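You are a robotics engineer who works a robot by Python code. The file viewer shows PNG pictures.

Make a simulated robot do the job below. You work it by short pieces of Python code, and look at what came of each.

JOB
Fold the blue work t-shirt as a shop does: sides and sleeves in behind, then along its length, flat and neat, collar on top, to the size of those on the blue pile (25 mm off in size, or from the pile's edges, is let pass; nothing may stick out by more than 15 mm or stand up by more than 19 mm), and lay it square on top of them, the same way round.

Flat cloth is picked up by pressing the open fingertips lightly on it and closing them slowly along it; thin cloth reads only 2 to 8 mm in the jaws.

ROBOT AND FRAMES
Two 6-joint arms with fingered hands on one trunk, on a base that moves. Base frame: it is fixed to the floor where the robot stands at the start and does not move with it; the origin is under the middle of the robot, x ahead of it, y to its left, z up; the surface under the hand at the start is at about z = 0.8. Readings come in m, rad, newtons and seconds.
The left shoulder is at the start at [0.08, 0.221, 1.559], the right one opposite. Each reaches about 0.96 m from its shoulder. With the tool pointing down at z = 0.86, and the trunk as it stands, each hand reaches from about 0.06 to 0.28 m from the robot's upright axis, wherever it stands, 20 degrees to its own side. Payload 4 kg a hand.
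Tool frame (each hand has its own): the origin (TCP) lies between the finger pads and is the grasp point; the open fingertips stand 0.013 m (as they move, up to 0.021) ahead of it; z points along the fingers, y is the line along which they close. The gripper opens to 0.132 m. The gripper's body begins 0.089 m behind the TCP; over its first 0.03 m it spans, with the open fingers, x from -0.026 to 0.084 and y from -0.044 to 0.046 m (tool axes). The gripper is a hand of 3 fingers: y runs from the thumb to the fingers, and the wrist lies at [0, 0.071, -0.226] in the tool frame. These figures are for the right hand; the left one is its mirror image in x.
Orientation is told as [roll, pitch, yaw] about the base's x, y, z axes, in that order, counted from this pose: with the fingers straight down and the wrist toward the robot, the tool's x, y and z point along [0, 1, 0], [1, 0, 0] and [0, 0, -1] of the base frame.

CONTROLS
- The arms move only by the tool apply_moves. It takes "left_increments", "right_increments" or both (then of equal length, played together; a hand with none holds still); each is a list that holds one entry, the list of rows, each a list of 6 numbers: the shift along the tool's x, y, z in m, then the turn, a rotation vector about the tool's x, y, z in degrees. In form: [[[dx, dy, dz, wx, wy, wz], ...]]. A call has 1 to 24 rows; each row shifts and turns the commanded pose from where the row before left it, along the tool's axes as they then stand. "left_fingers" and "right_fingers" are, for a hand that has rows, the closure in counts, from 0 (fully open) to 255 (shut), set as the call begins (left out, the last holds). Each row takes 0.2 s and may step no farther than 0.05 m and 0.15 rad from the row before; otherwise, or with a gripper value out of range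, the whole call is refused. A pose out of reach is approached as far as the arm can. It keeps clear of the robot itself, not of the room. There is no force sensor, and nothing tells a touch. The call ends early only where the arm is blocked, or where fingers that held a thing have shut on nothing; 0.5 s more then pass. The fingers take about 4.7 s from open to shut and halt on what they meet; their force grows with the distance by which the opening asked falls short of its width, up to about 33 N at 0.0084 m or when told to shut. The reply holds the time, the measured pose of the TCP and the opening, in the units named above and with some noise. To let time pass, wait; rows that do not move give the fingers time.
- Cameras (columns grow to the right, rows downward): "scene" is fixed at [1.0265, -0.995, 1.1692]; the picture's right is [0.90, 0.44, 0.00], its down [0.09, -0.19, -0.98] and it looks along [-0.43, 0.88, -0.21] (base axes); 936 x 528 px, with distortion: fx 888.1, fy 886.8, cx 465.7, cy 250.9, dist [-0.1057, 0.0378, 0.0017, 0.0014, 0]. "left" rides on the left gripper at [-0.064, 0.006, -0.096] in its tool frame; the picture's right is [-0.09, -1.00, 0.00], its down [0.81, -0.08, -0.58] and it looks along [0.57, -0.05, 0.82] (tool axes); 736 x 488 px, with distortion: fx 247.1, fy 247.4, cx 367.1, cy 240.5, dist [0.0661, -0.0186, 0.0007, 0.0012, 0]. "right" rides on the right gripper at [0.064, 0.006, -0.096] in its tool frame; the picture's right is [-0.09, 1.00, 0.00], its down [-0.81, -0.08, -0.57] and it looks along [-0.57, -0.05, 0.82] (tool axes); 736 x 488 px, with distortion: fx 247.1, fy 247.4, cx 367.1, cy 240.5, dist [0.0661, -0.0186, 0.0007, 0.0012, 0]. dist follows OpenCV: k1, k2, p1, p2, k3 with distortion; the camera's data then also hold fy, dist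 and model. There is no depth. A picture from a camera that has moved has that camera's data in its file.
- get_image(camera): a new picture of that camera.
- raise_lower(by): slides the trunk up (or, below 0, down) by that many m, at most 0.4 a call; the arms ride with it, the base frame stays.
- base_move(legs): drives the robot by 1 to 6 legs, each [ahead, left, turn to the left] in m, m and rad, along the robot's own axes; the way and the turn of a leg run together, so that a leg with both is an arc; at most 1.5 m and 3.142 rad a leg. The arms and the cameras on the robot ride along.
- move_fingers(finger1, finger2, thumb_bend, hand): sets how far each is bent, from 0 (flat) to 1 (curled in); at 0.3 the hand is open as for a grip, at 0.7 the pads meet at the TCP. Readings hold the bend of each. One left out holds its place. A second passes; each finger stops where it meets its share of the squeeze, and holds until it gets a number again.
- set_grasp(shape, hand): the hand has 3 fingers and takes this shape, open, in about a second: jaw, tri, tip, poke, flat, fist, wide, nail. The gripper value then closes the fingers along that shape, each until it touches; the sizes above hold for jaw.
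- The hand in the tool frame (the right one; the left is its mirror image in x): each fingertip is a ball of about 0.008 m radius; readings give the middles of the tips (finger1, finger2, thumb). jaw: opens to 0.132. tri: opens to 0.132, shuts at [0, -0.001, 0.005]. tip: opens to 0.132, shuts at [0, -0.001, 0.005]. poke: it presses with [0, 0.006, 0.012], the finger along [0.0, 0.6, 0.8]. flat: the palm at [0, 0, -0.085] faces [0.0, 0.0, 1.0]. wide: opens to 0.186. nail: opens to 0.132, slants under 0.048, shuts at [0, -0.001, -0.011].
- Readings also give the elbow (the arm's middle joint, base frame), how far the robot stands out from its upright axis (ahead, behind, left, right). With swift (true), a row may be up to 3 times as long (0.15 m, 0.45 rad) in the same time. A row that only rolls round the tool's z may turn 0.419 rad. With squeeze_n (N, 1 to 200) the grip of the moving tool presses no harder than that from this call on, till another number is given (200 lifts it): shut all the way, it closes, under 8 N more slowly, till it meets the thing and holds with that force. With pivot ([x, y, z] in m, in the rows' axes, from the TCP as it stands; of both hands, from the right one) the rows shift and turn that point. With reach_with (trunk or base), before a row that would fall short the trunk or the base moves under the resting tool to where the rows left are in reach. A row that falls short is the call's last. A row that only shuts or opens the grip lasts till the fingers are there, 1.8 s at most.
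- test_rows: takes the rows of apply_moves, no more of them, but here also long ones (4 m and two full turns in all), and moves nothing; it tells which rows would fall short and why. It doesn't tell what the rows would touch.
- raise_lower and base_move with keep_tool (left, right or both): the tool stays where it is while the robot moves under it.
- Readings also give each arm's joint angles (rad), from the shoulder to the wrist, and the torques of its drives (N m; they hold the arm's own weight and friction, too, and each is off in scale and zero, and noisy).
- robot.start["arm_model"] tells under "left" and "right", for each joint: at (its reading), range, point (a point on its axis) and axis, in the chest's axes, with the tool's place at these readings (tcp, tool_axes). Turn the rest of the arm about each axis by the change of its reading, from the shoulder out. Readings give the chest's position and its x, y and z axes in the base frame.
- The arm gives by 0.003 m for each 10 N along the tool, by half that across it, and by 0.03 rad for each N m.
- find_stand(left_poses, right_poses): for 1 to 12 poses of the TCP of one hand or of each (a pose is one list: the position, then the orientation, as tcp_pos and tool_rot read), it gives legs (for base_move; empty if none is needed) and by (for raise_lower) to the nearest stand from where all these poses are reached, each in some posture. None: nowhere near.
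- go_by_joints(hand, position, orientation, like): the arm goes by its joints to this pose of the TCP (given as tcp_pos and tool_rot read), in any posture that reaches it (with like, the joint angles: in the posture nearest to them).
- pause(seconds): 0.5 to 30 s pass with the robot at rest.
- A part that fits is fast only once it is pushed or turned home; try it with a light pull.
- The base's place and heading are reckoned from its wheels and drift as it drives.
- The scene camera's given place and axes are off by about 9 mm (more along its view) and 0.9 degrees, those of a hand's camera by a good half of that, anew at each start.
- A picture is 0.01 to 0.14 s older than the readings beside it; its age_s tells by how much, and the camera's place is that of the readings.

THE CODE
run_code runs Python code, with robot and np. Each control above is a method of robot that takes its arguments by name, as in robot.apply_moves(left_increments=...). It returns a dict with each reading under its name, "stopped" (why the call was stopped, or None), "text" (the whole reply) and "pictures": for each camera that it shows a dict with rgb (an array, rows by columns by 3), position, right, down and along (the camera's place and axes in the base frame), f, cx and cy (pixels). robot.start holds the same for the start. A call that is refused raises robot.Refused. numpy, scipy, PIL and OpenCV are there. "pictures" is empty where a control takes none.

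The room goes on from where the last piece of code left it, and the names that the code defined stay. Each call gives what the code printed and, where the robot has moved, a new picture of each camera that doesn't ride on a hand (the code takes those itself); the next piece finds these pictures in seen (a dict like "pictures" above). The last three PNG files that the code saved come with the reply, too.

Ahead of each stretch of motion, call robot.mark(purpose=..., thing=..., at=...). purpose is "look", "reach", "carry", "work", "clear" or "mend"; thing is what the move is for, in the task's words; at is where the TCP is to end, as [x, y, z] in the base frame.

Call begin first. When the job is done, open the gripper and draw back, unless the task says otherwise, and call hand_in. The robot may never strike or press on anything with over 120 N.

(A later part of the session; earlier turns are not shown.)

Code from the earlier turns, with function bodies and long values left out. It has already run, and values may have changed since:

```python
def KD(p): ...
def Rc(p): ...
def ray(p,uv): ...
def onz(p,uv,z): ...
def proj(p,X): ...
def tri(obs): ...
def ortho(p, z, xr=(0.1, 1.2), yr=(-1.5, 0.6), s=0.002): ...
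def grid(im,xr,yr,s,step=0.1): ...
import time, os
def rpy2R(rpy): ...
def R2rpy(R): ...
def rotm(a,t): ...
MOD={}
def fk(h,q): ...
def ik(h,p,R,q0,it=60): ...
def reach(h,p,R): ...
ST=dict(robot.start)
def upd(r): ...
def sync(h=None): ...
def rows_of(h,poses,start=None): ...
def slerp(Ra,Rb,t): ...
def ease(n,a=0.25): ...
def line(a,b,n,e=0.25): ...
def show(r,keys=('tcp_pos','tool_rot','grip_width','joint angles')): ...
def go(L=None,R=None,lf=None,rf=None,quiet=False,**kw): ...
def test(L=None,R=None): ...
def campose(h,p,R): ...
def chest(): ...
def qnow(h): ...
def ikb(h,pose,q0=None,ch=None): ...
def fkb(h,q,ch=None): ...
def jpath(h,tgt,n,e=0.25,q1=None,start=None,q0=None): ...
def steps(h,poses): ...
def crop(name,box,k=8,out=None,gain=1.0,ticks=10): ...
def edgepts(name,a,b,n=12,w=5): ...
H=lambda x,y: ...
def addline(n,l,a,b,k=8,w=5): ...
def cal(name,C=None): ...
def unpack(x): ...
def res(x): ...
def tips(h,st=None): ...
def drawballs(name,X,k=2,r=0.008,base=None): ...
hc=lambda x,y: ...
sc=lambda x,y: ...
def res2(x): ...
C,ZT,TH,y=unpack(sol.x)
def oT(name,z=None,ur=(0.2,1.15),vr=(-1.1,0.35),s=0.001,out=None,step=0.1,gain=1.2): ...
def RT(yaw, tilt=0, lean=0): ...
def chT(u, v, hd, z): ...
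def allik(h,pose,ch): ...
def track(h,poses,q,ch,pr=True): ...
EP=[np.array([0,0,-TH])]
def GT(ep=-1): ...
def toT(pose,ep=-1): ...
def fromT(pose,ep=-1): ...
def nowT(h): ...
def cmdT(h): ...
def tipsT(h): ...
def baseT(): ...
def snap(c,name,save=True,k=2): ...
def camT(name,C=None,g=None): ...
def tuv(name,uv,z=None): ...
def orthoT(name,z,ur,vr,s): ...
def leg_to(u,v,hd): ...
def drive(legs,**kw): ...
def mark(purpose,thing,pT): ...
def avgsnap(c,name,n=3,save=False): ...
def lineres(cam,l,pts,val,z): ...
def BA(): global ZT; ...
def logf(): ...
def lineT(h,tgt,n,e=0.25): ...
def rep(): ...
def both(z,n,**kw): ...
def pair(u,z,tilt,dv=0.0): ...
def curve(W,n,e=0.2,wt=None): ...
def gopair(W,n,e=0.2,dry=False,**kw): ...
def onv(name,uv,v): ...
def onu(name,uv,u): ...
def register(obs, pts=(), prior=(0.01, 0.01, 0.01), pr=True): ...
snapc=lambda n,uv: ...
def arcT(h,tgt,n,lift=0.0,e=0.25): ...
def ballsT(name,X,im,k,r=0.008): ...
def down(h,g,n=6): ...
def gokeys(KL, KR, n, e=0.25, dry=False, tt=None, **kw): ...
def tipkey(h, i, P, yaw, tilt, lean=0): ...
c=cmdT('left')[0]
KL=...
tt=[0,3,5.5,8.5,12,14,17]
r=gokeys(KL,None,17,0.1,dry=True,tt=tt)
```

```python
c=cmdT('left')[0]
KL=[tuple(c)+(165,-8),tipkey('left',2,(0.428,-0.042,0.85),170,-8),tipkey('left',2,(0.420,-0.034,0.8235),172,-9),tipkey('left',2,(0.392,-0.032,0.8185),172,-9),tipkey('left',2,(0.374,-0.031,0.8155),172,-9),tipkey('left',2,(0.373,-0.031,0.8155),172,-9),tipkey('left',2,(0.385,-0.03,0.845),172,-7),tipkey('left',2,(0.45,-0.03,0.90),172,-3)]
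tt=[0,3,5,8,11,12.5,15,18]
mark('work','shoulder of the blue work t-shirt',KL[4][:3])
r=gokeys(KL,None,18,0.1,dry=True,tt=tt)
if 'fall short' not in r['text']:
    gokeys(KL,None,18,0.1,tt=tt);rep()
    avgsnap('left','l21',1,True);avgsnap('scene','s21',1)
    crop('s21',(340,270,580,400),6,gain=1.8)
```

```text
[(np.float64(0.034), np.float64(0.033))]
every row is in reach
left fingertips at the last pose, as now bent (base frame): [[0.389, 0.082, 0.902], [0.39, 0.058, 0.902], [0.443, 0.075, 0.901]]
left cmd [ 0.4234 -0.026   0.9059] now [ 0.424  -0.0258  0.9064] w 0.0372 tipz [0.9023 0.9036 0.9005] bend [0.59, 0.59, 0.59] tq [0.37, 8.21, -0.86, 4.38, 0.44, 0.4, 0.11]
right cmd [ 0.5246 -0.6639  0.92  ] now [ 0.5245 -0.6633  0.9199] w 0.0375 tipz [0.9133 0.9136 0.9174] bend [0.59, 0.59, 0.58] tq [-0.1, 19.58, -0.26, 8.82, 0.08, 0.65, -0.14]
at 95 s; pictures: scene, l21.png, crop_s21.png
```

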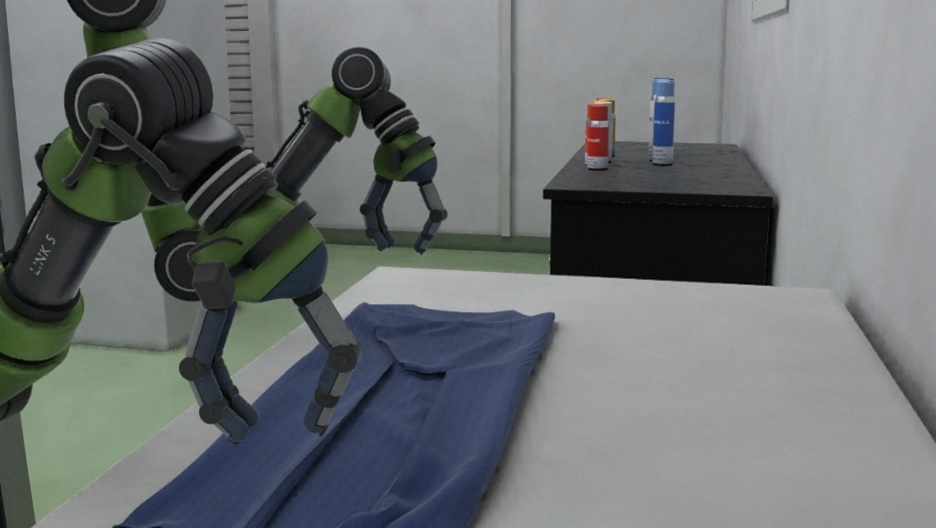

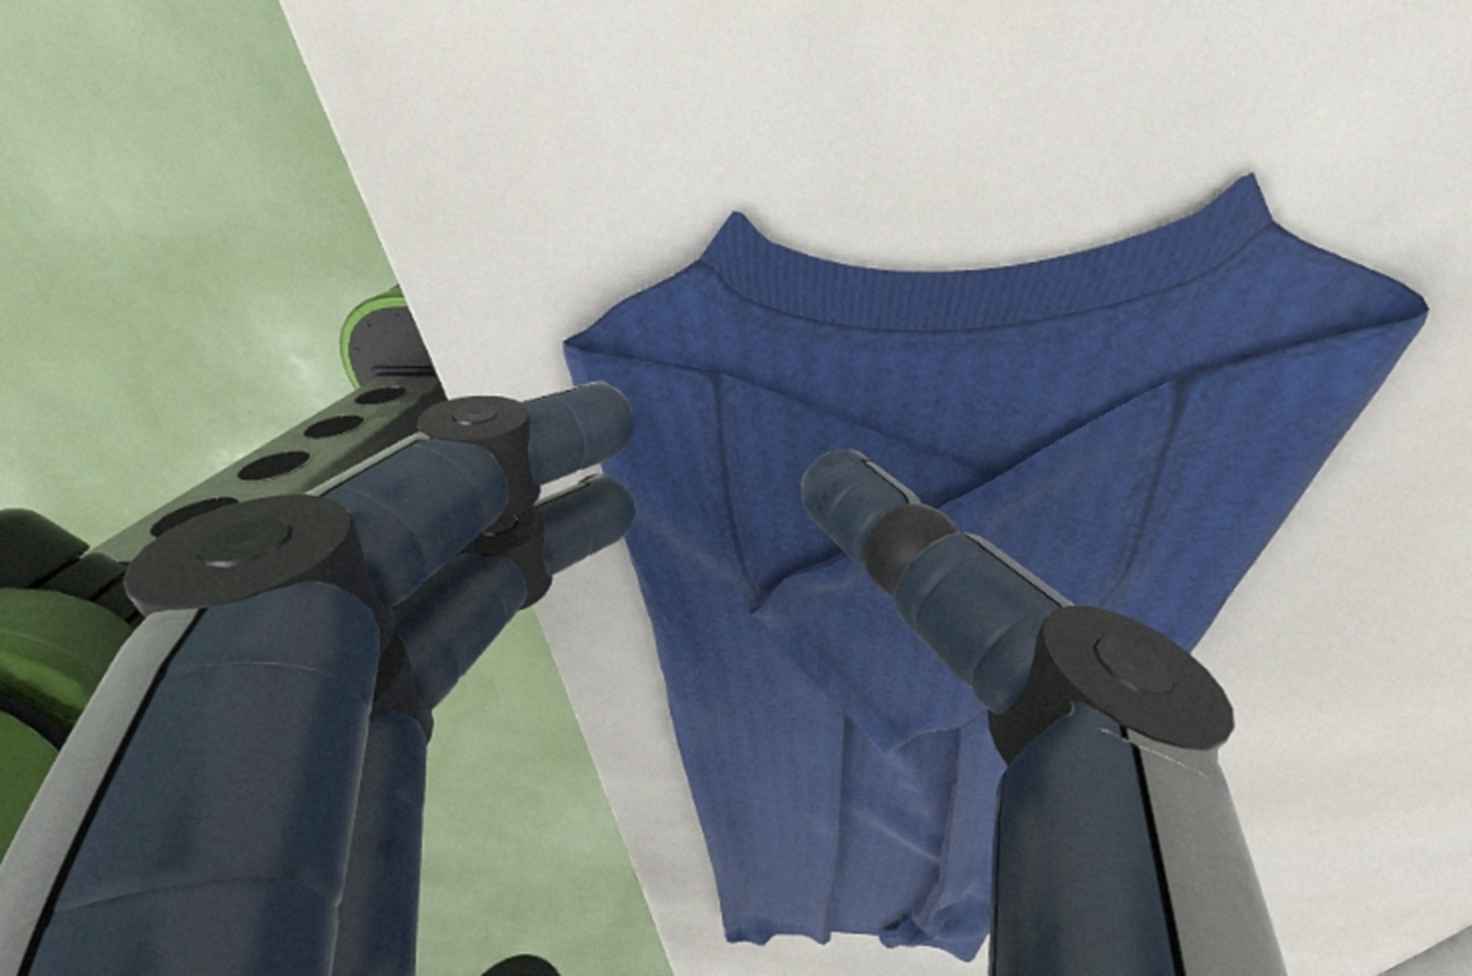

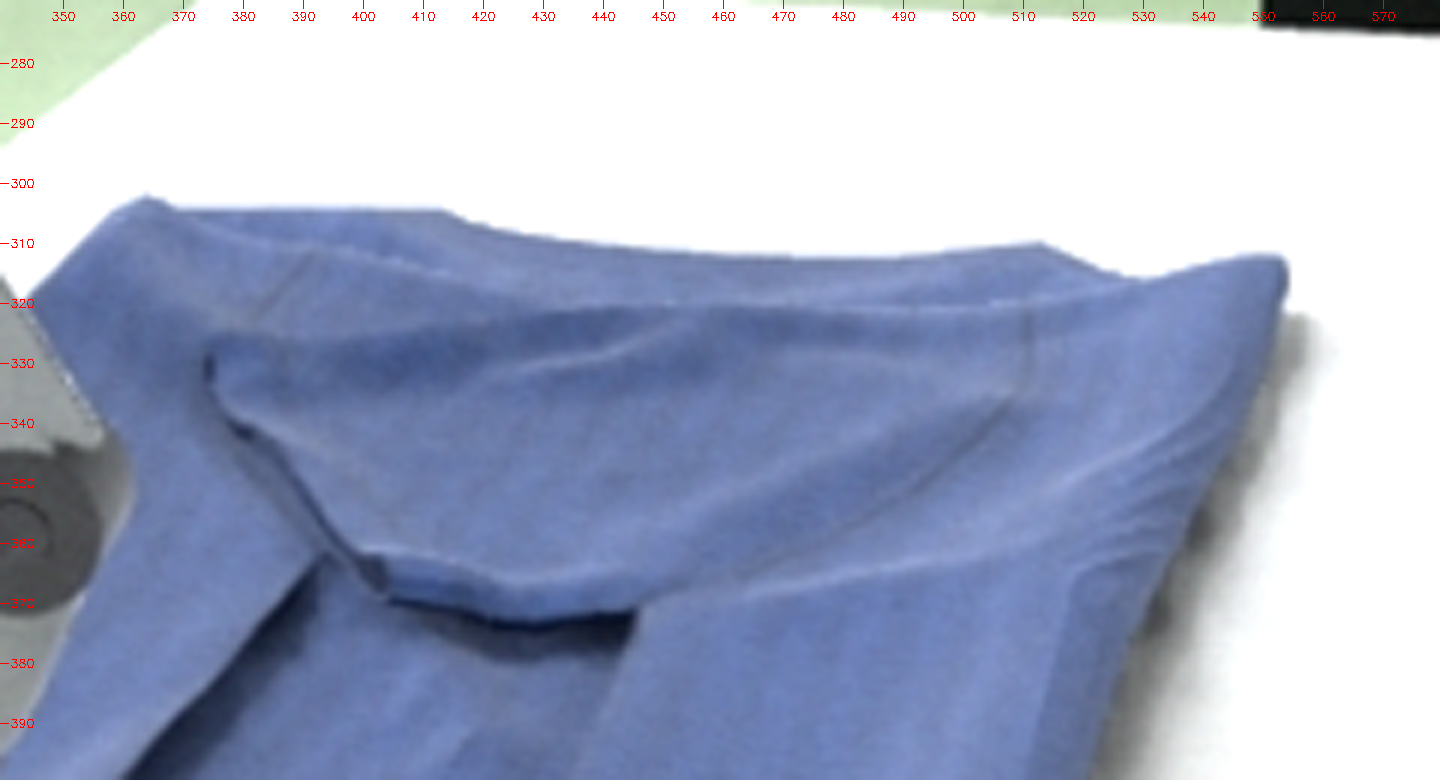

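```python
avgsnap('right','r21',1)
print('collar tips',tuv('l21',[H(737,211),H(1253,173),H(950,270)],ZT+0.003).round(4))
print('corners',tuv('l21',[H(564,343),H(1428,308)],ZT+0.012).round(4))
print('hem',tuv('r21',[H(460,236),H(780,265),H(1095,283)],ZT+0.002).round(4), tuv('r21',[H(454,239),H(1138,303)],ZT+0.007).round(4))
oT('l21',ZT+0.008,(0.28,0.75),(-0.75,0.08),0.0006,step=0.05,gain=1.2)
crop('r21',(210,100,590,240),4,gain=1.8)
crop('l21',(340,400,520,488),7,gain=1.6)
```

```text
collar tips [[ 0.4252  0.0131  0.8059]
 [ 0.5782  0.0134  0.8059]
 [ 0.497  -0.0084  0.8059]]
corners [[ 0.3601 -0.0254  0.8149]
 [ 0.6416 -0.026   0.8149]]
hem [[ 0.6387 -0.6746  0.8049]
 [ 0.5127 -0.6741  0.8049]
 [ 0.392  -0.6743  0.8049]] [[ 0.6386 -0.6744  0.8099]
 [ 0.3764 -0.6692  0.8099]]
at 95 s; pictures: o_l21.png, crop_r21.png, crop_l21.png
```

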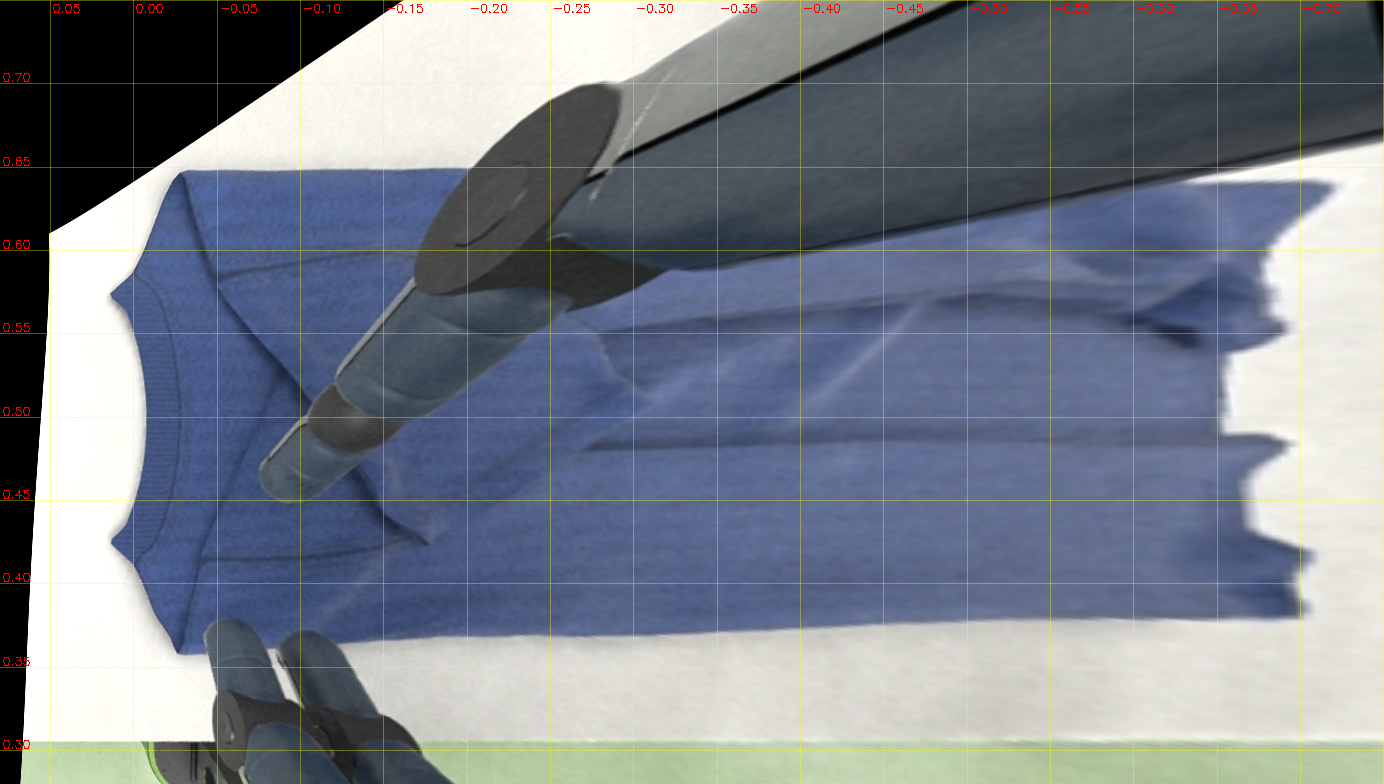

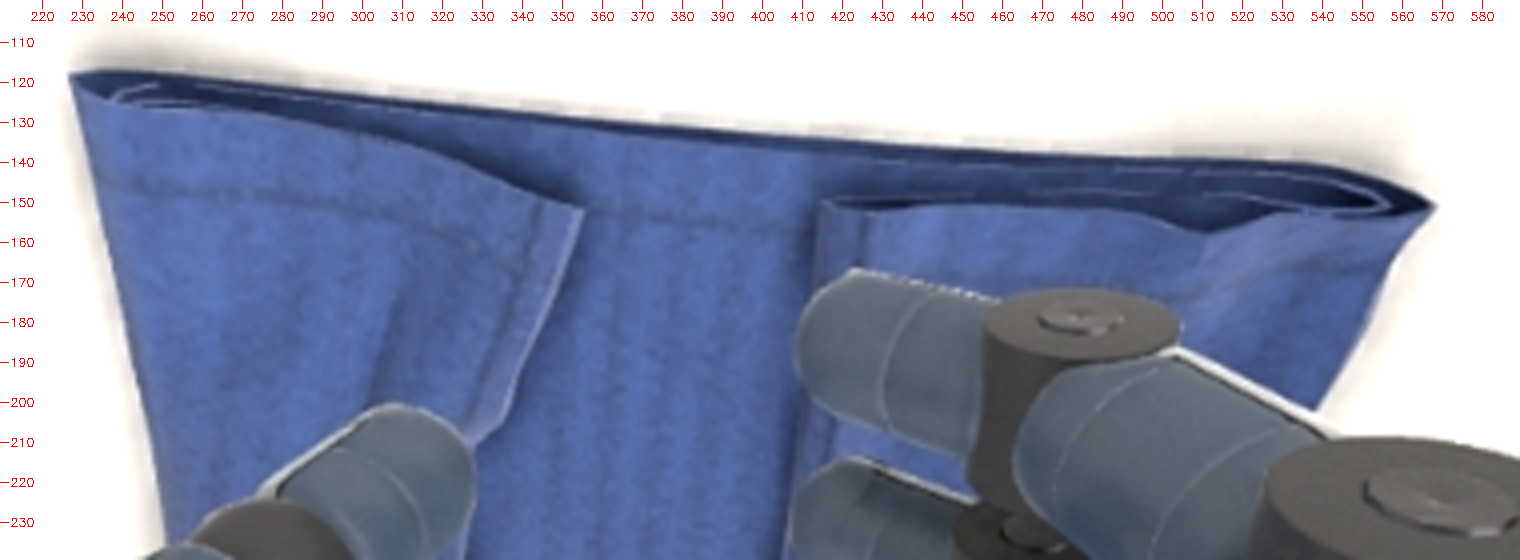

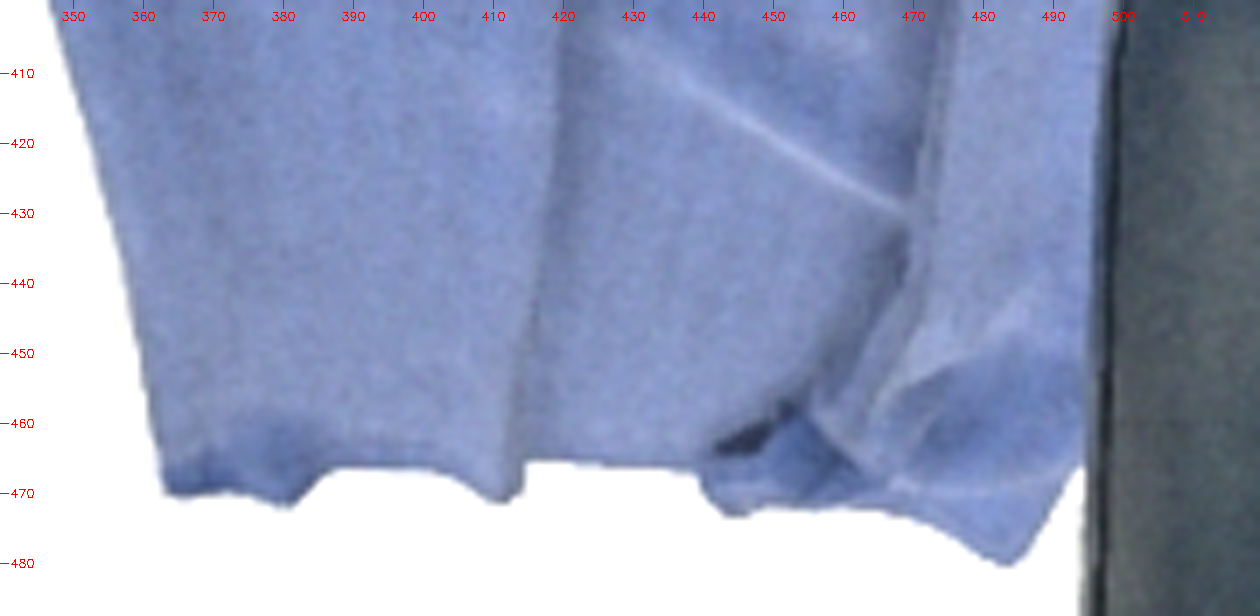

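```python
def segd(a,b,c,d):
    s=np.linspace(0,1,12);P=a+np.outer(s,b-a);Q=c+np.outer(s,d-c)
    return np.linalg.norm(P[:,None]-Q[None],axis=2).min()
def armpts(h,q):
    p,R,P,A=fk(h,q);return [P[1],P[2],P[4],P[5],p-0.12*R[:,2],p]
def clear(qL,qR):
    a=armpts('left',qL);b=armpts('right',qR)
    return min(segd(a[i],a[i+1],b[j],b[j+1]) for i in range(4) for j in range(4))
def margin(h,q):
    rg=MOD[h]['rg'];m=np.minimum(q-rg[:,0],rg[:,1]-q);m[2]=min(q[2]-0.25,rg[2,1]-q[2]);return min(m.min(),abs(q[4])-0.2)
def evalpath(KL,KR,ch,qL,qR,pr=False):
    mm=9;cl=9;el=9
    for a,b in zip(KL,KR):
        qL,e1=ikb('left',(np.array(a[:3]),RT(*a[3:])),qL,ch);qR,e2=ikb('right',(np.array(b[:3]),RT(*b[3:])),qR,ch)
        m=min(margin('left',qL),margin('right',qR))-20*max(0,max(e1,e2)-1e-3);c=clear(qL,qR)
        eL=fk('left',qL)[2][2];eR=fk('right',qR)[2][2];e=min(np.hypot(max(0,abs(x[0])-0.08),x[1]) for x in(eL,eR))
        mm=min(mm,m);cl=min(cl,c);el=min(el,e)
        if pr:print(np.round(a[:3],2),qL.round(2),qR.round(2),'m %.2f cl %.2f elbows'%(m,c),eL.round(2),eR.round(2))
    return round(mm,2),round(cl,2),round(el,2),qL,qR
def keys(S,yr):
    return [(0.597,v,z,90,f,l) for v,z,f,l in S],[(0.419,v,z,yr,f,l) for v,z,f,l in S]
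S1=[(-0.64,0.816,0,0),(-0.56,0.92,5,-6),(-0.46,1.02,10,-12),(-0.35,1.09,12,-18)]
S2=[(-0.35,1.09,12,-18),(-0.24,1.02,10,-24),(-0.14,0.93,5,-30),(-0.055,0.845,0,-33)]
for yr,qr0 in((270,[0,0.2,1.8,0.7,-1.4,1.5]),(90,[0,0.2,1.8,-0.7,-1.4,-1.5])):
  for S,vs in((S1,(-0.6,-0.5,-0.4,-0.3,-0.2)),(S2,(-0.2,-0.1,0,0.1,0.2))):
    out=[]
    for hd in(0,-25,-45):
        for zc in(1.26,1.36,1.46):
            for ub in(-0.04,-0.12):
                for vb in vs:
                    KL,KR=keys(S,yr);r=evalpath(KL,KR,chT(ub,vb,hd,zc),[-0.3,0.5,1.3,-0.6,-1.3,2.0],qr0)
                    out.append((min(r[0],(r[1]-0.13)*5,(r[2]-0.17)*5),hd,zc,ub,vb,r[:3]))
    out.sort(key=lambda x:-x[0]);print(yr,S is S1)
    for o in out[:7]:print('  ',round(o[0],2),o[1:5],[float(x) for x in o[5]])
```

```text
270 True
   -0.11 (-45, 1.26, -0.12, -0.3) [-0.11, 0.13, 0.18]
   -0.15 (-25, 1.36, -0.12, -0.4) [0.12, 0.1, 0.17]
   -0.2 (-45, 1.36, -0.12, -0.3) [-0.2, 0.12, 0.16]
   -0.2 (0, 1.36, -0.04, -0.5) [-0.16, 0.09, 0.16]
   -0.2 (-25, 1.36, -0.04, -0.4) [-0.08, 0.11, 0.13]
   -0.2 (-45, 1.36, -0.12, -0.4) [0.0, 0.09, 0.14]
   -0.25 (-45, 1.36, -0.04, -0.3) [-0.2, 0.12, 0.12]
270 False
   0.04 (-45, 1.36, -0.12, 0.2) [0.04, 0.16, 0.2]
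   -0.05 (-45, 1.46, -0.04, 0.2) [0.0, 0.17, 0.16]
   -0.08 (-25, 1.46, -0.12, 0) [-0.08, 0.14, 0.18]
   -0.24 (-45, 1.36, -0.12, 0.1) [-0.24, 0.13, 0.18]
   -0.24 (-45, 1.46, -0.04, 0.1) [-0.24, 0.14, 0.13]
   -0.3 (-45, 1.46, -0.04, 0) [-0.14, 0.1, 0.11]
   -0.33 (-45, 1.36, -0.12, 0) [-0.33, 0.1, 0.16]
90 True
   -0.23 (-45, 1.36, -0.12, -0.3) [-0.23, 0.09, 0.14]
   -0.24 (-45, 1.26, -0.12, -0.2) [-0.24, 0.12, 0.17]
   -0.3 (-45, 1.36, -0.12, -0.4) [-0.08, 0.07, 0.14]
   -0.53 (-45, 1.36, -0.04, -0.2) [-0.53, 0.12, 0.1]
   -0.57 (-45, 1.26, -0.12, -0.4) [-0.57, 0.09, 0.15]
   -0.6 (-45, 1.46, -0.04, -0.3) [-0.6, 0.08, 0.07]
   -0.7 (-45, 1.46, -0.12, -0.4) [-0.7, 0.06, 0.13]
90 False
   -0.2 (-25, 1.26, -0.04, 0.2) [0.04, 0.09, 0.16]
   -0.2 (-45, 1.46, -0.04, 0.2) [-0.17, 0.09, 0.13]
   -0.25 (-25, 1.36, -0.04, 0.2) [-0.07, 0.08, 0.16]
   -0.25 (-25, 1.46, -0.04, 0.1) [0.12, 0.08, 0.15]
   -0.25 (-45, 1.26, -0.04, 0.2) [0.14, 0.08, 0.12]
   -0.3 (-45, 1.36, -0.04, 0.2) [0.23, 0.07, 0.12]
   -0.35 (-25, 1.46, -0.04, 0.2) [-0.35, 0.11, 0.16]
at 95 s; pictures: none, as the robot has not moved
```

```python
def keys2(va,yr,yl=90,le=-30):
    S=[(-0.642,0.816,0,0),((va-0.642)/2,0.96,8,-8),(va,1.09,15,-15),(va+0.15,0.97,8,le*0.8),(va+0.29,0.845,0,le)]
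    return [(0.603,v,z,yl,f*0.6,l) for v,z,f,l in S],[(0.412,v,z,yr,f,l) for v,z,f,l in S]
out=[]
t0=time.time()
for va in(-0.68,-0.6):
  for hd in(-30,-45,-60):
    for zc in(1.30,1.38,1.46):
        for ub in(-0.05,-0.11,-0.17):
            for vb in(-0.4,-0.32,-0.24,-0.16):
                KL,KR=keys2(va,265);r=evalpath(KL,KR,chT(ub,vb,hd,zc),[-0.3,0.5,1.3,-0.6,-1.3,2.0],[0,0.2,1.8,0.7,-1.4,1.5])
                out.append((min(r[0],(r[1]-0.12)*5,(r[2]-0.15)*5),va,hd,zc,ub,vb,r[:3]))
out.sort(key=lambda x:-x[0]);print(time.time()-t0)
for o in out[:10]:print('  ',round(o[0],2),o[1:6],[float(x) for x in o[6]])
o=out[0];KL,KR=keys2(o[1],265);evalpath(KL,KR,chT(o[4],o[5],o[2],o[3]),[-0.3,0.5,1.3,-0.6,-1.3,2.0],[0,0.2,1.8,0.7,-1.4,1.5],True);
```

```text
13.153167724609375
   -0.15 (-0.68, -30, 1.46, -0.05, -0.4) [0.03, 0.11, 0.12]
   -0.15 (-0.68, -60, 1.3, -0.11, -0.32) [-0.14, 0.09, 0.16]
   -0.2 (-0.68, -45, 1.38, -0.11, -0.4) [-0.13, 0.08, 0.13]
   -0.2 (-0.68, -45, 1.46, -0.05, -0.32) [0.06, 0.11, 0.11]
   -0.28 (-0.68, -45, 1.3, -0.17, -0.32) [-0.28, 0.11, 0.18]
   -0.32 (-0.68, -45, 1.46, -0.05, -0.4) [-0.32, 0.08, 0.12]
   -0.32 (-0.6, -45, 1.46, -0.05, -0.32) [-0.32, 0.08, 0.12]
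   -0.37 (-0.6, -30, 1.46, -0.05, -0.4) [-0.37, 0.08, 0.12]
   -0.4 (-0.68, -60, 1.38, -0.05, -0.4) [-0.04, 0.04, 0.09]
   -0.4 (-0.6, -45, 1.38, -0.05, -0.4) [-0.16, 0.04, 0.09]
[ 0.6  -0.64  0.82] [-0.07  0.65  0.6   0.71 -0.95  1.83] [-0.37  0.36  1.08  0.7  -1.52  1.44] m 0.35 cl 0.19 elbows [ 0.33  0.2  -0.27] [ 0.23 -0.16 -0.34]
[ 0.6  -0.66  0.96] [-0.07  0.47  1.29  0.67 -1.24  2.08] [-0.38  0.26  1.66  0.59 -1.77  1.64] m 0.24 cl 0.20 elbows [ 0.28  0.21 -0.32] [ 0.2  -0.17 -0.35]
[ 0.6  -0.68  1.09] [-0.08  0.51  1.57  0.69 -1.38  2.21] [-0.4   0.33  1.97  0.52 -1.98  1.75] m 0.03 cl 0.19 elbows [ 0.29  0.2  -0.31] [ 0.22 -0.16 -0.34]
[ 0.6  -0.53  0.97] [ 0.26  0.25  1.54  1.05 -1.41  1.82] [-0.8   0.3   1.63  0.22 -1.67  1.95] m 0.34 cl 0.16 elbows [ 0.2   0.26 -0.35] [ 0.18 -0.11 -0.35]
[ 0.6  -0.39  0.84] [ 0.6   0.3   1.06  1.21 -1.57  1.35] [-1.06  0.62  0.77  0.13 -1.25  2.15] m 0.44 cl 0.11 elbows [ 0.2   0.3  -0.35] [ 0.2  -0.   -0.28]
at 95 s; pictures: none, as the robot has not moved
```

```python
def keys2(va,yr,yl=90,le=-30):
    S=[(-0.642,0.816,0,0),((va-0.642)/2,0.95,8,-8),(va,1.075,15,-15),(va+0.15,0.96,8,(le-15)/2),(va+0.29,0.845,0,le)]
    return [(0.603,v,z,yl,f*0.6,l) for v,z,f,l in S],[(0.412,v,z,yr,f,l) for v,z,f,l in S]
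out=[]
for va in(-0.72,-0.64):
 for le in(-18,):
  for hd in(-15,-30,-45):
    for zc in(1.36,1.42,1.48):
        for ub in(-0.04,-0.09,-0.14):
            for vb in(-0.5,-0.44,-0.38,-0.32):
                KL,KR=keys2(va,262,90,le);r=evalpath(KL,KR,chT(ub,vb,hd,zc),[-0.3,0.5,1.3,-0.6,-1.3,2.0],[0,0.2,1.8,0.7,-1.4,1.5])
                out.append((min(r[0],(r[1]-0.12)*5,(r[2]-0.11)*5),va,hd,zc,ub,vb,r[:3]))
out.sort(key=lambda x:-x[0])
for o in out[:12]:print('  ',round(o[0],2),o[1:6],[float(x) for x in o[6]])
for o in(out[0],[x for x in out if x[1]==-0.64][0]):
    print(o[:6]);KL,KR=keys2(o[1],262,90,-18);evalpath(KL,KR,chT(o[4],o[5],o[2],o[3]),[-0.3,0.5,1.3,-0.6,-1.3,2.0],[0,0.2,1.8,0.7,-1.4,1.5],True);
```

```text
0.05 (-0.72, -15, 1.48, -0.04, -0.5) [0.09, 0.13, 0.13]
   0.05 (-0.72, -30, 1.48, -0.04, -0.44) [0.13, 0.13, 0.12]
   0.05 (-0.72, -45, 1.48, -0.04, -0.32) [0.12, 0.15, 0.12]
   0.01 (-0.72, -45, 1.42, -0.04, -0.32) [0.01, 0.14, 0.12]
   0.0 (-0.72, -30, 1.42, -0.09, -0.44) [0.06, 0.12, 0.14]
   0.0 (-0.72, -45, 1.42, -0.09, -0.38) [0.11, 0.12, 0.13]
   0.0 (-0.72, -45, 1.48, -0.04, -0.38) [0.16, 0.13, 0.11]
   -0.04 (-0.72, -30, 1.42, -0.09, -0.38) [-0.04, 0.14, 0.15]
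   -0.04 (-0.72, -30, 1.48, -0.04, -0.38) [-0.04, 0.15, 0.13]
   -0.04 (-0.72, -45, 1.36, -0.09, -0.32) [-0.04, 0.13, 0.14]
   -0.04 (-0.64, -30, 1.48, -0.04, -0.38) [-0.04, 0.12, 0.11]
   -0.05 (-0.72, -30, 1.36, -0.14, -0.44) [0.01, 0.11, 0.17]
(np.float64(0.050000000000000044), -0.72, -15, 1.48, -0.04, -0.5)
[ 0.6  -0.64  0.82] [-0.22  0.75  0.34  0.81 -0.91  1.59] [-0.32  0.12  1.35  0.7  -1.37  1.66] m 0.09 cl 0.19 elbows [ 0.35  0.16 -0.25] [ 0.15 -0.19 -0.37]
[ 0.6  -0.68  0.95] [-0.24  0.5   1.15  0.73 -1.21  1.93] [-0.31  0.03  1.86  0.54 -1.61  1.81] m 0.39 cl 0.19 elbows [ 0.28  0.17 -0.31] [ 0.12 -0.21 -0.37]
[ 0.6  -0.72  1.08] [-0.28  0.53  1.43  0.74 -1.32  2.09] [-0.28  0.09  2.17  0.45 -1.87  1.88] m 0.14 cl 0.19 elbows [ 0.29  0.16 -0.3 ] [ 0.14 -0.2  -0.37]
[ 0.6  -0.57  0.96] [ 0.01  0.34  1.38  0.94 -1.4   1.77] [-0.66  0.13  1.79  0.28 -1.54  2.11] m 0.47 cl 0.16 elbows [ 0.24  0.22 -0.34] [ 0.14 -0.17 -0.37]
[ 0.6  -0.43  0.84] [ 0.3   0.4   0.95  1.02 -1.48  1.36] [-0.9   0.41  1.06  0.27 -1.18  2.27] m 0.53 cl 0.13 elbows [ 0.25  0.27 -0.33] [ 0.19 -0.08 -0.33]
(np.float64(-0.04), -0.64, -30, 1.48, -0.04, -0.38)
[ 0.6  -0.64  0.82] [-0.11  0.81  0.21  0.85 -0.76  1.65] [-0.32  0.34  1.05  0.7  -1.47  1.41] m -0.04 cl 0.19 elbows [ 0.37  0.19 -0.23] [ 0.23 -0.17 -0.34]
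[ 0.6  -0.64  0.95] [-0.08  0.44  1.24  0.68 -1.18  2.04] [-0.38  0.21  1.64  0.59 -1.67  1.64] m 0.33 cl 0.20 elbows [ 0.27  0.21 -0.32] [ 0.18 -0.18 -0.36]
[ 0.6  -0.64  1.08] [-0.06  0.43  1.6   0.71 -1.35  2.16] [-0.44  0.24  1.97  0.48 -1.86  1.78] m 0.15 cl 0.19 elbows [ 0.27  0.21 -0.32] [ 0.19 -0.17 -0.35]
[ 0.6  -0.49  0.96] [ 0.25  0.22  1.55  0.92 -1.42  1.83] [-0.79  0.24  1.63  0.33 -1.54  1.98] m 0.46 cl 0.16 elbows [ 0.19  0.25 -0.36] [ 0.16 -0.13 -0.35]
[ 0.6  -0.35  0.84] [ 0.56  0.25  1.17  1.01 -1.53  1.42] [-1.03  0.52  0.89  0.31 -1.15  2.11] m 0.48 cl 0.12 elbows [ 0.18  0.29 -0.35] [ 0.19 -0.03 -0.31]
at 95 s; pictures: none, as the robot has not moved
```

```python
print(tuv('s1',[(279,331),(298,332),(318,335),(340,368),(359,370),(385,373)],ZT+0.003).round(4))
print(tuv('r8',[H(1470,262),H(1200,255),H(1100,262)],ZT+0.001).round(3))
from scipy.optimize import brentq
for h,ex in((0.093,0.045),(0.093,0.035),(0.093,0.055)):
    a=brentq(lambda a:np.sqrt(h*h+2*a*h)-a*np.arcsinh(np.sqrt(h*h+2*a*h)/a)-ex,1e-4,5);print(ex,a,np.sqrt(h*h+2*a*h))
```

```text
[[ 0.2885 -0.1514  0.8059]
 [ 0.3153 -0.1499  0.8059]
 [ 0.3463 -0.1561  0.8059]
 [ 0.4187 -0.2673  0.8059]
 [ 0.4429 -0.2688  0.8059]
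 [ 0.4756 -0.2717  0.8059]]
[[ 0.592 -0.68   0.804]
 [ 0.668 -0.679  0.804]
 [ 0.696 -0.676  0.804]]
0.045 0.06168356722841218 0.14185254141003137
0.035 0.11879623436441225 0.17534280593106943
0.055 0.033199092453416665 0.12175397815404432
at 95 s; pictures: none, as the robot has not moved
```

```python
def keys3(yr,le):
    S1=[(-0.642,0.816,0,0),(-0.50,0.955,8,-8),(-0.355,1.085,15,-14)]
    S2=[(-0.355,1.085,15,-14),(-0.21,0.965,8,(le-14)/2),(-0.055,0.845,0,le)]
    f=lambda S:([(0.603,v,z,90,f*0.6,l) for v,z,f,l in S],[(0.412,v,z,yr,f,l) for v,z,f,l in S])
    return f(S1),f(S2)
A,B=keys3(262,-22);out=[]
for hd in(0,-15,-30,-45):
    for zc in(1.38,1.43,1.48):
        for ub in(-0.01,-0.05,-0.09,-0.13):
            if hd<0 and ub>-0.03: continue
            best=[]
            for K,vs in((A,np.arange(-0.58,-0.19,0.05)),(B,np.arange(-0.25,0.2,0.05))):
                c=[]
                for vb in vs:
                    r=evalpath(K[0],K[1],chT(ub,vb,hd,zc),[-0.3,0.5,1.3,-0.6,-1.3,2.0],[0,0.2,1.8,0.7,-1.4,1.5])
                    c.append((round(min(r[0],(r[1]-0.12)*5,(r[2]-0.11)*5),2),round(vb,2),[float(x) for x in r[:3]]))
                best.append(max(c))
            out.append((min(best[0][0],best[1][0]),hd,zc,ub,best))
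out.sort(key=lambda x:-x[0])
for o in out[:10]:print(o[1:4],[(float(b[0]),float(b[1]),b[2]) for b in o[4]])
for o in [x for x in out if x[1]==0][:3]:print(o[1:4],[(float(b[0]),float(b[1]),b[2]) for b in o[4]])
```

```text
(-45, 1.38, -0.09) [(0.05, -0.28, [0.12, 0.13, 0.13]), (0.02, 0.15, [0.02, 0.16, 0.17])]
(-45, 1.43, -0.05) [(0.0, -0.28, [0.17, 0.12, 0.11]), (0.02, 0.15, [0.02, 0.17, 0.15])]
(-30, 1.43, -0.05) [(-0.1, -0.38, [0.12, 0.1, 0.11]), (-0.08, -0.05, [-0.08, 0.12, 0.12])]
(-30, 1.43, -0.09) [(-0.1, -0.38, [-0.07, 0.1, 0.12]), (0.01, -0.0, [0.01, 0.14, 0.15])]
(-30, 1.48, -0.05) [(-0.1, -0.38, [-0.09, 0.1, 0.11]), (0.07, -0.0, [0.07, 0.15, 0.13])]
(-45, 1.43, -0.09) [(-0.1, -0.33, [-0.06, 0.1, 0.11]), (0.1, 0.15, [0.1, 0.17, 0.17])]
(-30, 1.38, -0.13) [(-0.13, -0.38, [-0.13, 0.1, 0.15]), (0.0, -0.05, [0.0, 0.12, 0.16])]
(-45, 1.38, -0.13) [(-0.14, -0.33, [-0.14, 0.11, 0.14]), (0.12, 0.15, [0.12, 0.16, 0.19])]
(-15, 1.43, -0.05) [(-0.2, -0.48, [0.07, 0.08, 0.12]), (-0.1, -0.15, [-0.0, 0.1, 0.13])]
(-30, 1.38, -0.09) [(-0.05, -0.38, [0.08, 0.11, 0.13]), (-0.2, -0.15, [0.0, 0.08, 0.14])]
(0, 1.43, -0.01) [(-0.25, -0.53, [0.06, 0.07, 0.12]), (-0.19, -0.2, [-0.19, 0.1, 0.14])]
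(0, 1.43, -0.05) [(-0.25, -0.53, [-0.2, 0.07, 0.14]), (-0.08, -0.2, [-0.08, 0.11, 0.15])]
(0, 1.48, -0.01) [(-0.3, -0.53, [-0.17, 0.06, 0.12]), (0.05, -0.15, [0.09, 0.13, 0.15])]
at 95 s; pictures: none, as the robot has not moved
```

```python
mark('reach','hem of the blue work t-shirt',[0.412,-0.636,0.816])
r=upd(robot.raise_lower(by=0.14));sync()
lg=leg_to(-0.075,-0.285,-45);print(lg)
drive([lg]);rep()
avgsnap('right','r22',1,True);avgsnap('left','l22',1,True)
```

```text
[-0.1101384361745373, 0.05804124018962636, -0.7781878722093225]
t 100.2 stopped None base [-0.0165, -0.2937, -0.564] chest [-0.0142, -0.2942, 1.3993]
  left [[0.5314, -0.2193, 1.0452], [0.005, -0.052, 2.449], 0.0372, [0.463, 0.103, 0.0, 2.37, 0.368, -1.895, 2.772]]
  right [[0.2826, -0.8146, 1.0593], [0.004, 0.051, 2.745], 0.0375, [0.201, 0.243, 0.0, 2.203, 0.246, -1.723, 2.906]]
baseT [-0.0808 -0.2851 -0.7922]
left cmd [ 0.4698 -0.3365  1.0452] now [ 0.4698 -0.3365  1.0452] w 0.0372 tipz [1.0411 1.0424 1.0393] bend [0.59, 0.59, 0.59] tq [1.08, 7.73, -1.43, 5.1, 0.51, 0.26, 0.05]
right cmd [ 0.0927 -0.8601  1.0593] now [ 0.0927 -0.8601  1.0593] w 0.0375 tipz [1.0527 1.053  1.0568] bend [0.59, 0.59, 0.58] tq [-0.5, 19.27, -0.47, 9.52, -0.03, 0.52, -0.13]
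at 100 s; pictures: scene, r22.png, l22.png
```

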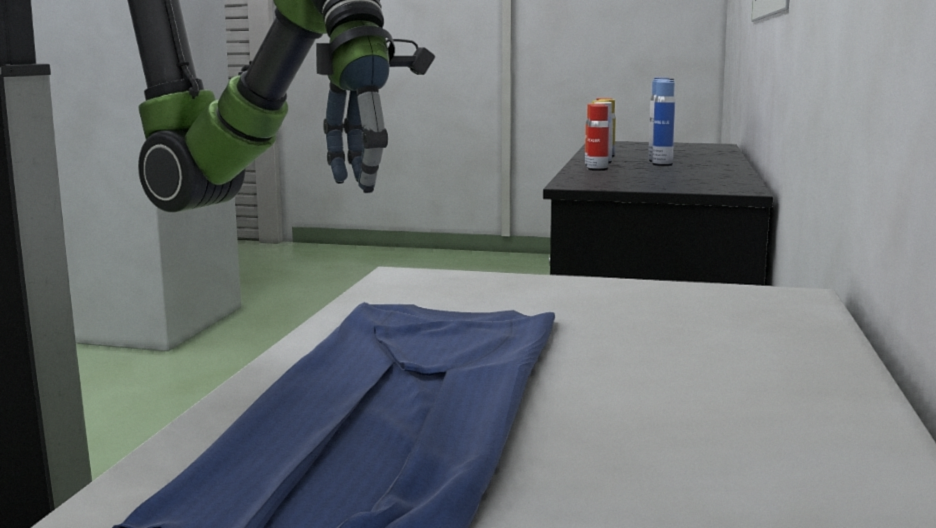

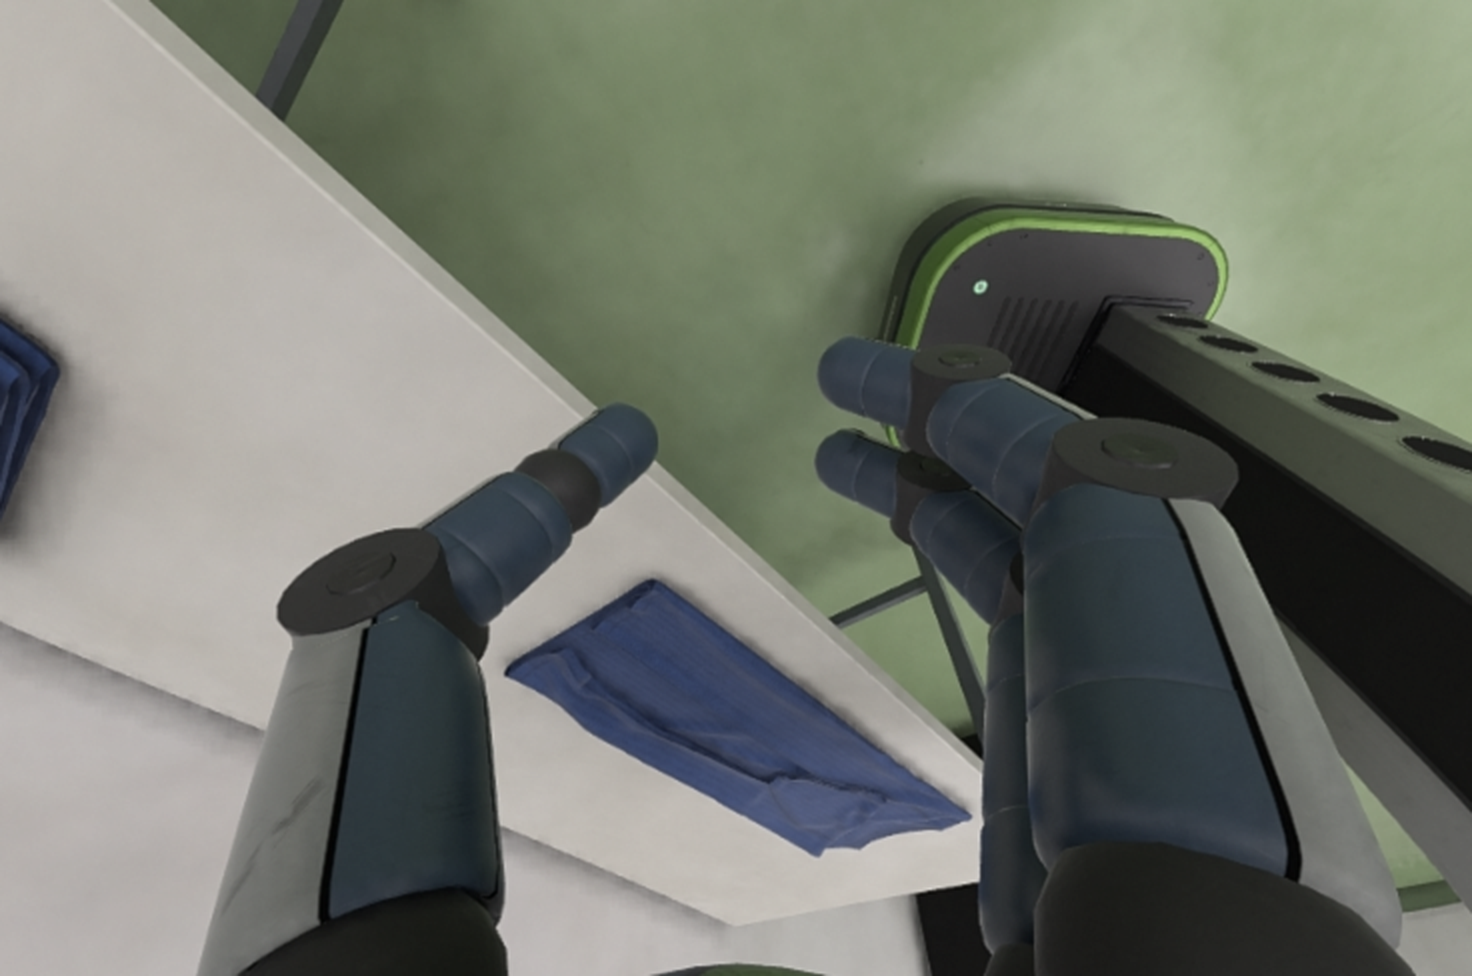

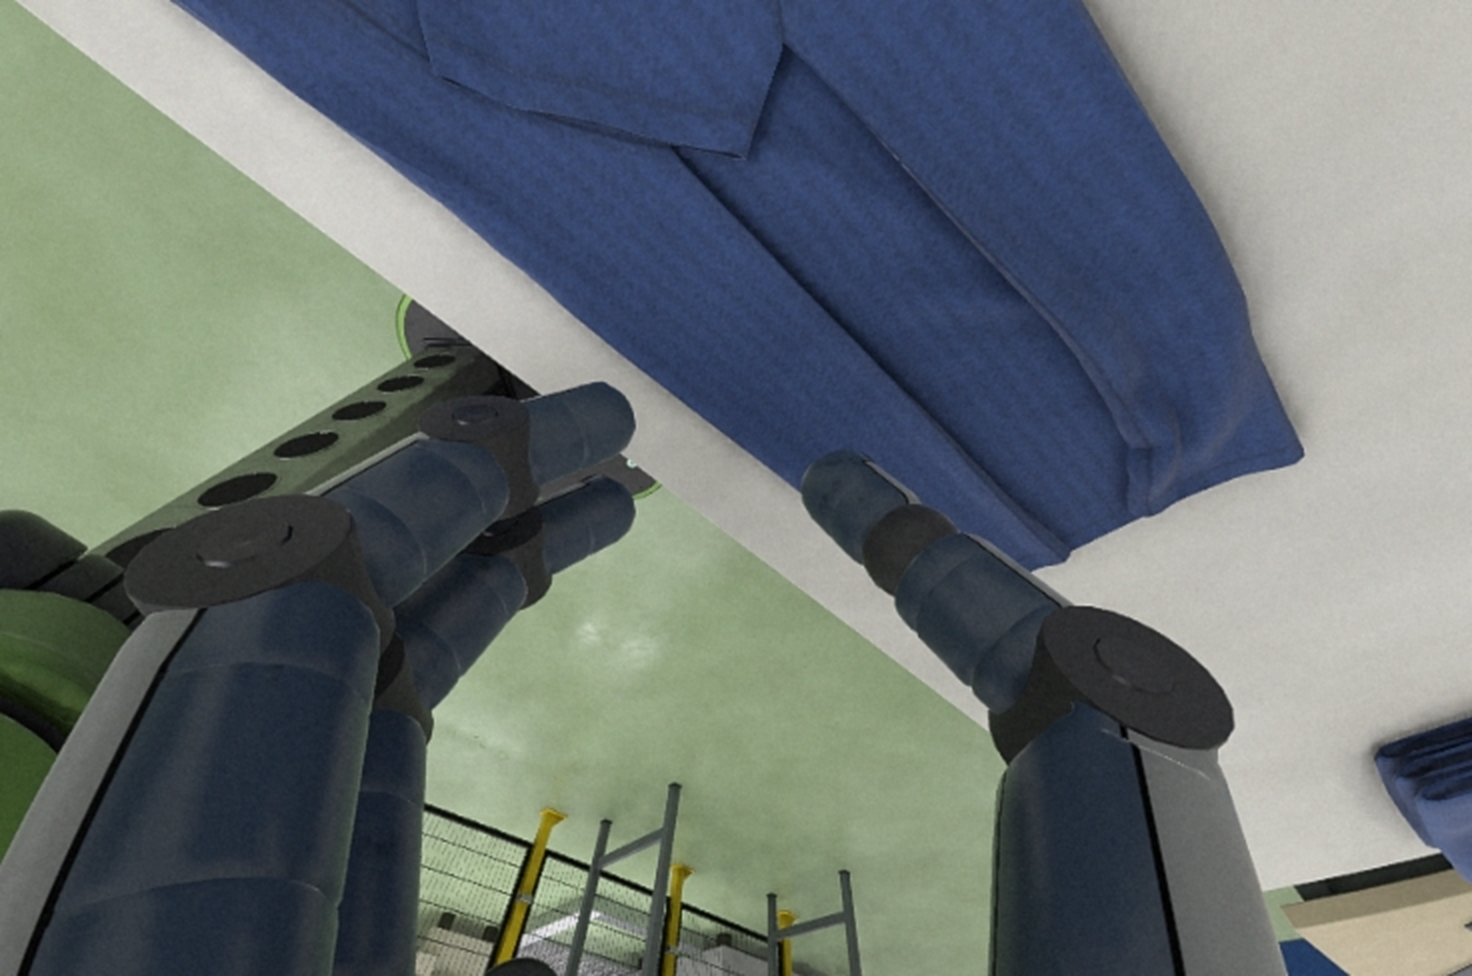

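```python
register([('l22','front',H(30,12),H(500,365),7),('l22','front',H(680,497),H(980,720),6),('l22','right',H(1320,880),H(1430,857),3),('r22','left',H(750,922),H(905,895),5),('r22','front',H(120,10),H(570,408),6)],
 [('r22',H(971,818),(0.3601,-0.0254,0.8149))],prior=(0.015,0.015,0.02))
print('hem from l22',tuv('l22',[H(1304,455)],ZT+0.012).round(4),'r22',tuv('r22',[H(655,579),H(505,673)],ZT+0.006).round(4))
print('edge bottom',onu('r22',H(150,5),0.301),onu('r22',H(400,230),0.301))
YL,YR=90,262
tL=(np.array([0.603,-0.634,0.885]),RT(YL));tR=(np.array([0.412,-0.634,0.885]),RT(YR))
L=jpath('left',fromT(tL),17,0.15,q1=[-0.1,0.6,0.8,0.7,-1.0,1.9]);R=jpath('right',fromT(tR),17,0.15,q1=[-0.4,0.4,1.1,0.7,-1.5,1.5])
print(steps('left',L),steps('right',R))
for a,b in list(zip(L,R))[::2]: print(toT(a)[0].round(3),toT(b)[0].round(3))
test(L=L,R=R);
```

```text
reg [0.0004 0.0028 0.0206] res 6.33 1.3 baseT [-0.0804 -0.2823 -0.7716]
hem from l22 [[ 0.6399 -0.6772  0.8149]] r22 [[ 0.3834 -0.6692  0.8089]
 [ 0.6495 -0.6654  0.8089]]
edge bottom [ 0.301      -1.15392581  0.77947905] [ 0.301      -1.00650516  0.77638433]
(np.float64(0.0296), np.float64(0.055)) (np.float64(0.0333), np.float64(0.144))
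[ 0.479 -0.329  1.042] [ 0.112 -0.854  1.055]
[ 0.513 -0.362  1.023] [ 0.15  -0.854  1.032]
[ 0.547 -0.404  1.001] [ 0.195 -0.846  1.006]
[ 0.573 -0.447  0.979] [ 0.241 -0.83   0.981]
[ 0.592 -0.491  0.957] [ 0.287 -0.804  0.957]
[ 0.604 -0.535  0.935] [ 0.33  -0.768  0.934]
[ 0.609 -0.576  0.915] [ 0.368 -0.722  0.913]
[ 0.607 -0.615  0.895] [ 0.399 -0.667  0.894]
[ 0.603 -0.634  0.885] [ 0.412 -0.634  0.885]
every row is in reach
left fingertips at the last pose, as now bent (base frame): [[0.73, -0.469, 0.881], [0.706, -0.473, 0.881], [0.729, -0.523, 0.882]]
right fingertips at the last pose, as now bent (base frame): [[0.551, -0.562, 0.881], [0.527, -0.562, 0.881], [0.535, -0.509, 0.882]]
at 100 s; pictures: scene
```

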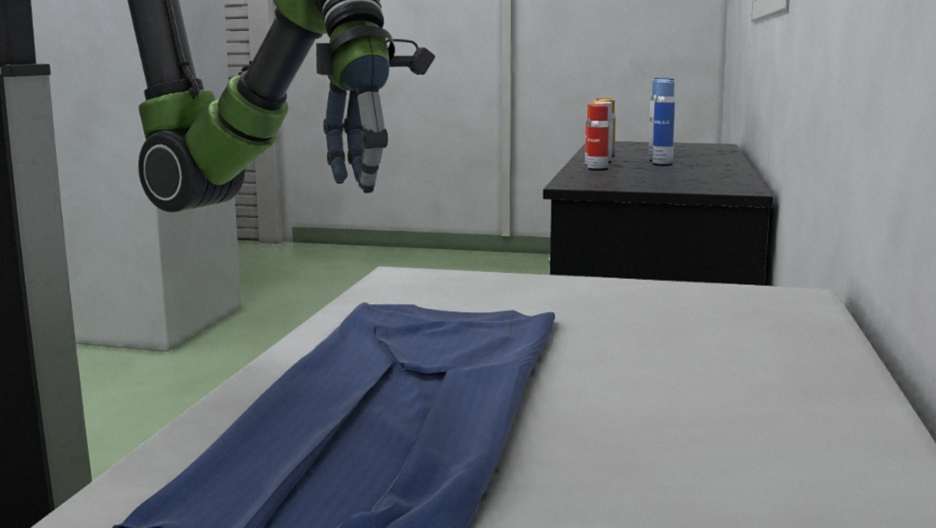

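```python
go(L=L,R=R,lf=174,rf=174,quiet=True);rep()
avgsnap('right','r23',1,True);avgsnap('left','l23',1,True)
```

```text
left cmd [ 0.603 -0.634  0.885] now [ 0.6019 -0.6337  0.8857] w 0.0423 tipz [0.8812 0.8808 0.8813] bend [0.57, 0.57, 0.57] tq [-0.01, 16.88, -0.73, 7.06, 0.59, 0.52, 0.15]
right cmd [ 0.412 -0.634  0.885] now [ 0.4113 -0.6335  0.8858] w 0.0426 tipz [0.8802 0.8806 0.881 ] bend [0.57, 0.57, 0.57] tq [0.35, 31.55, -1.01, 10.69, 0.53, -0.23, -0.09]
at 105 s; pictures: scene, r23.png, l23.png
```

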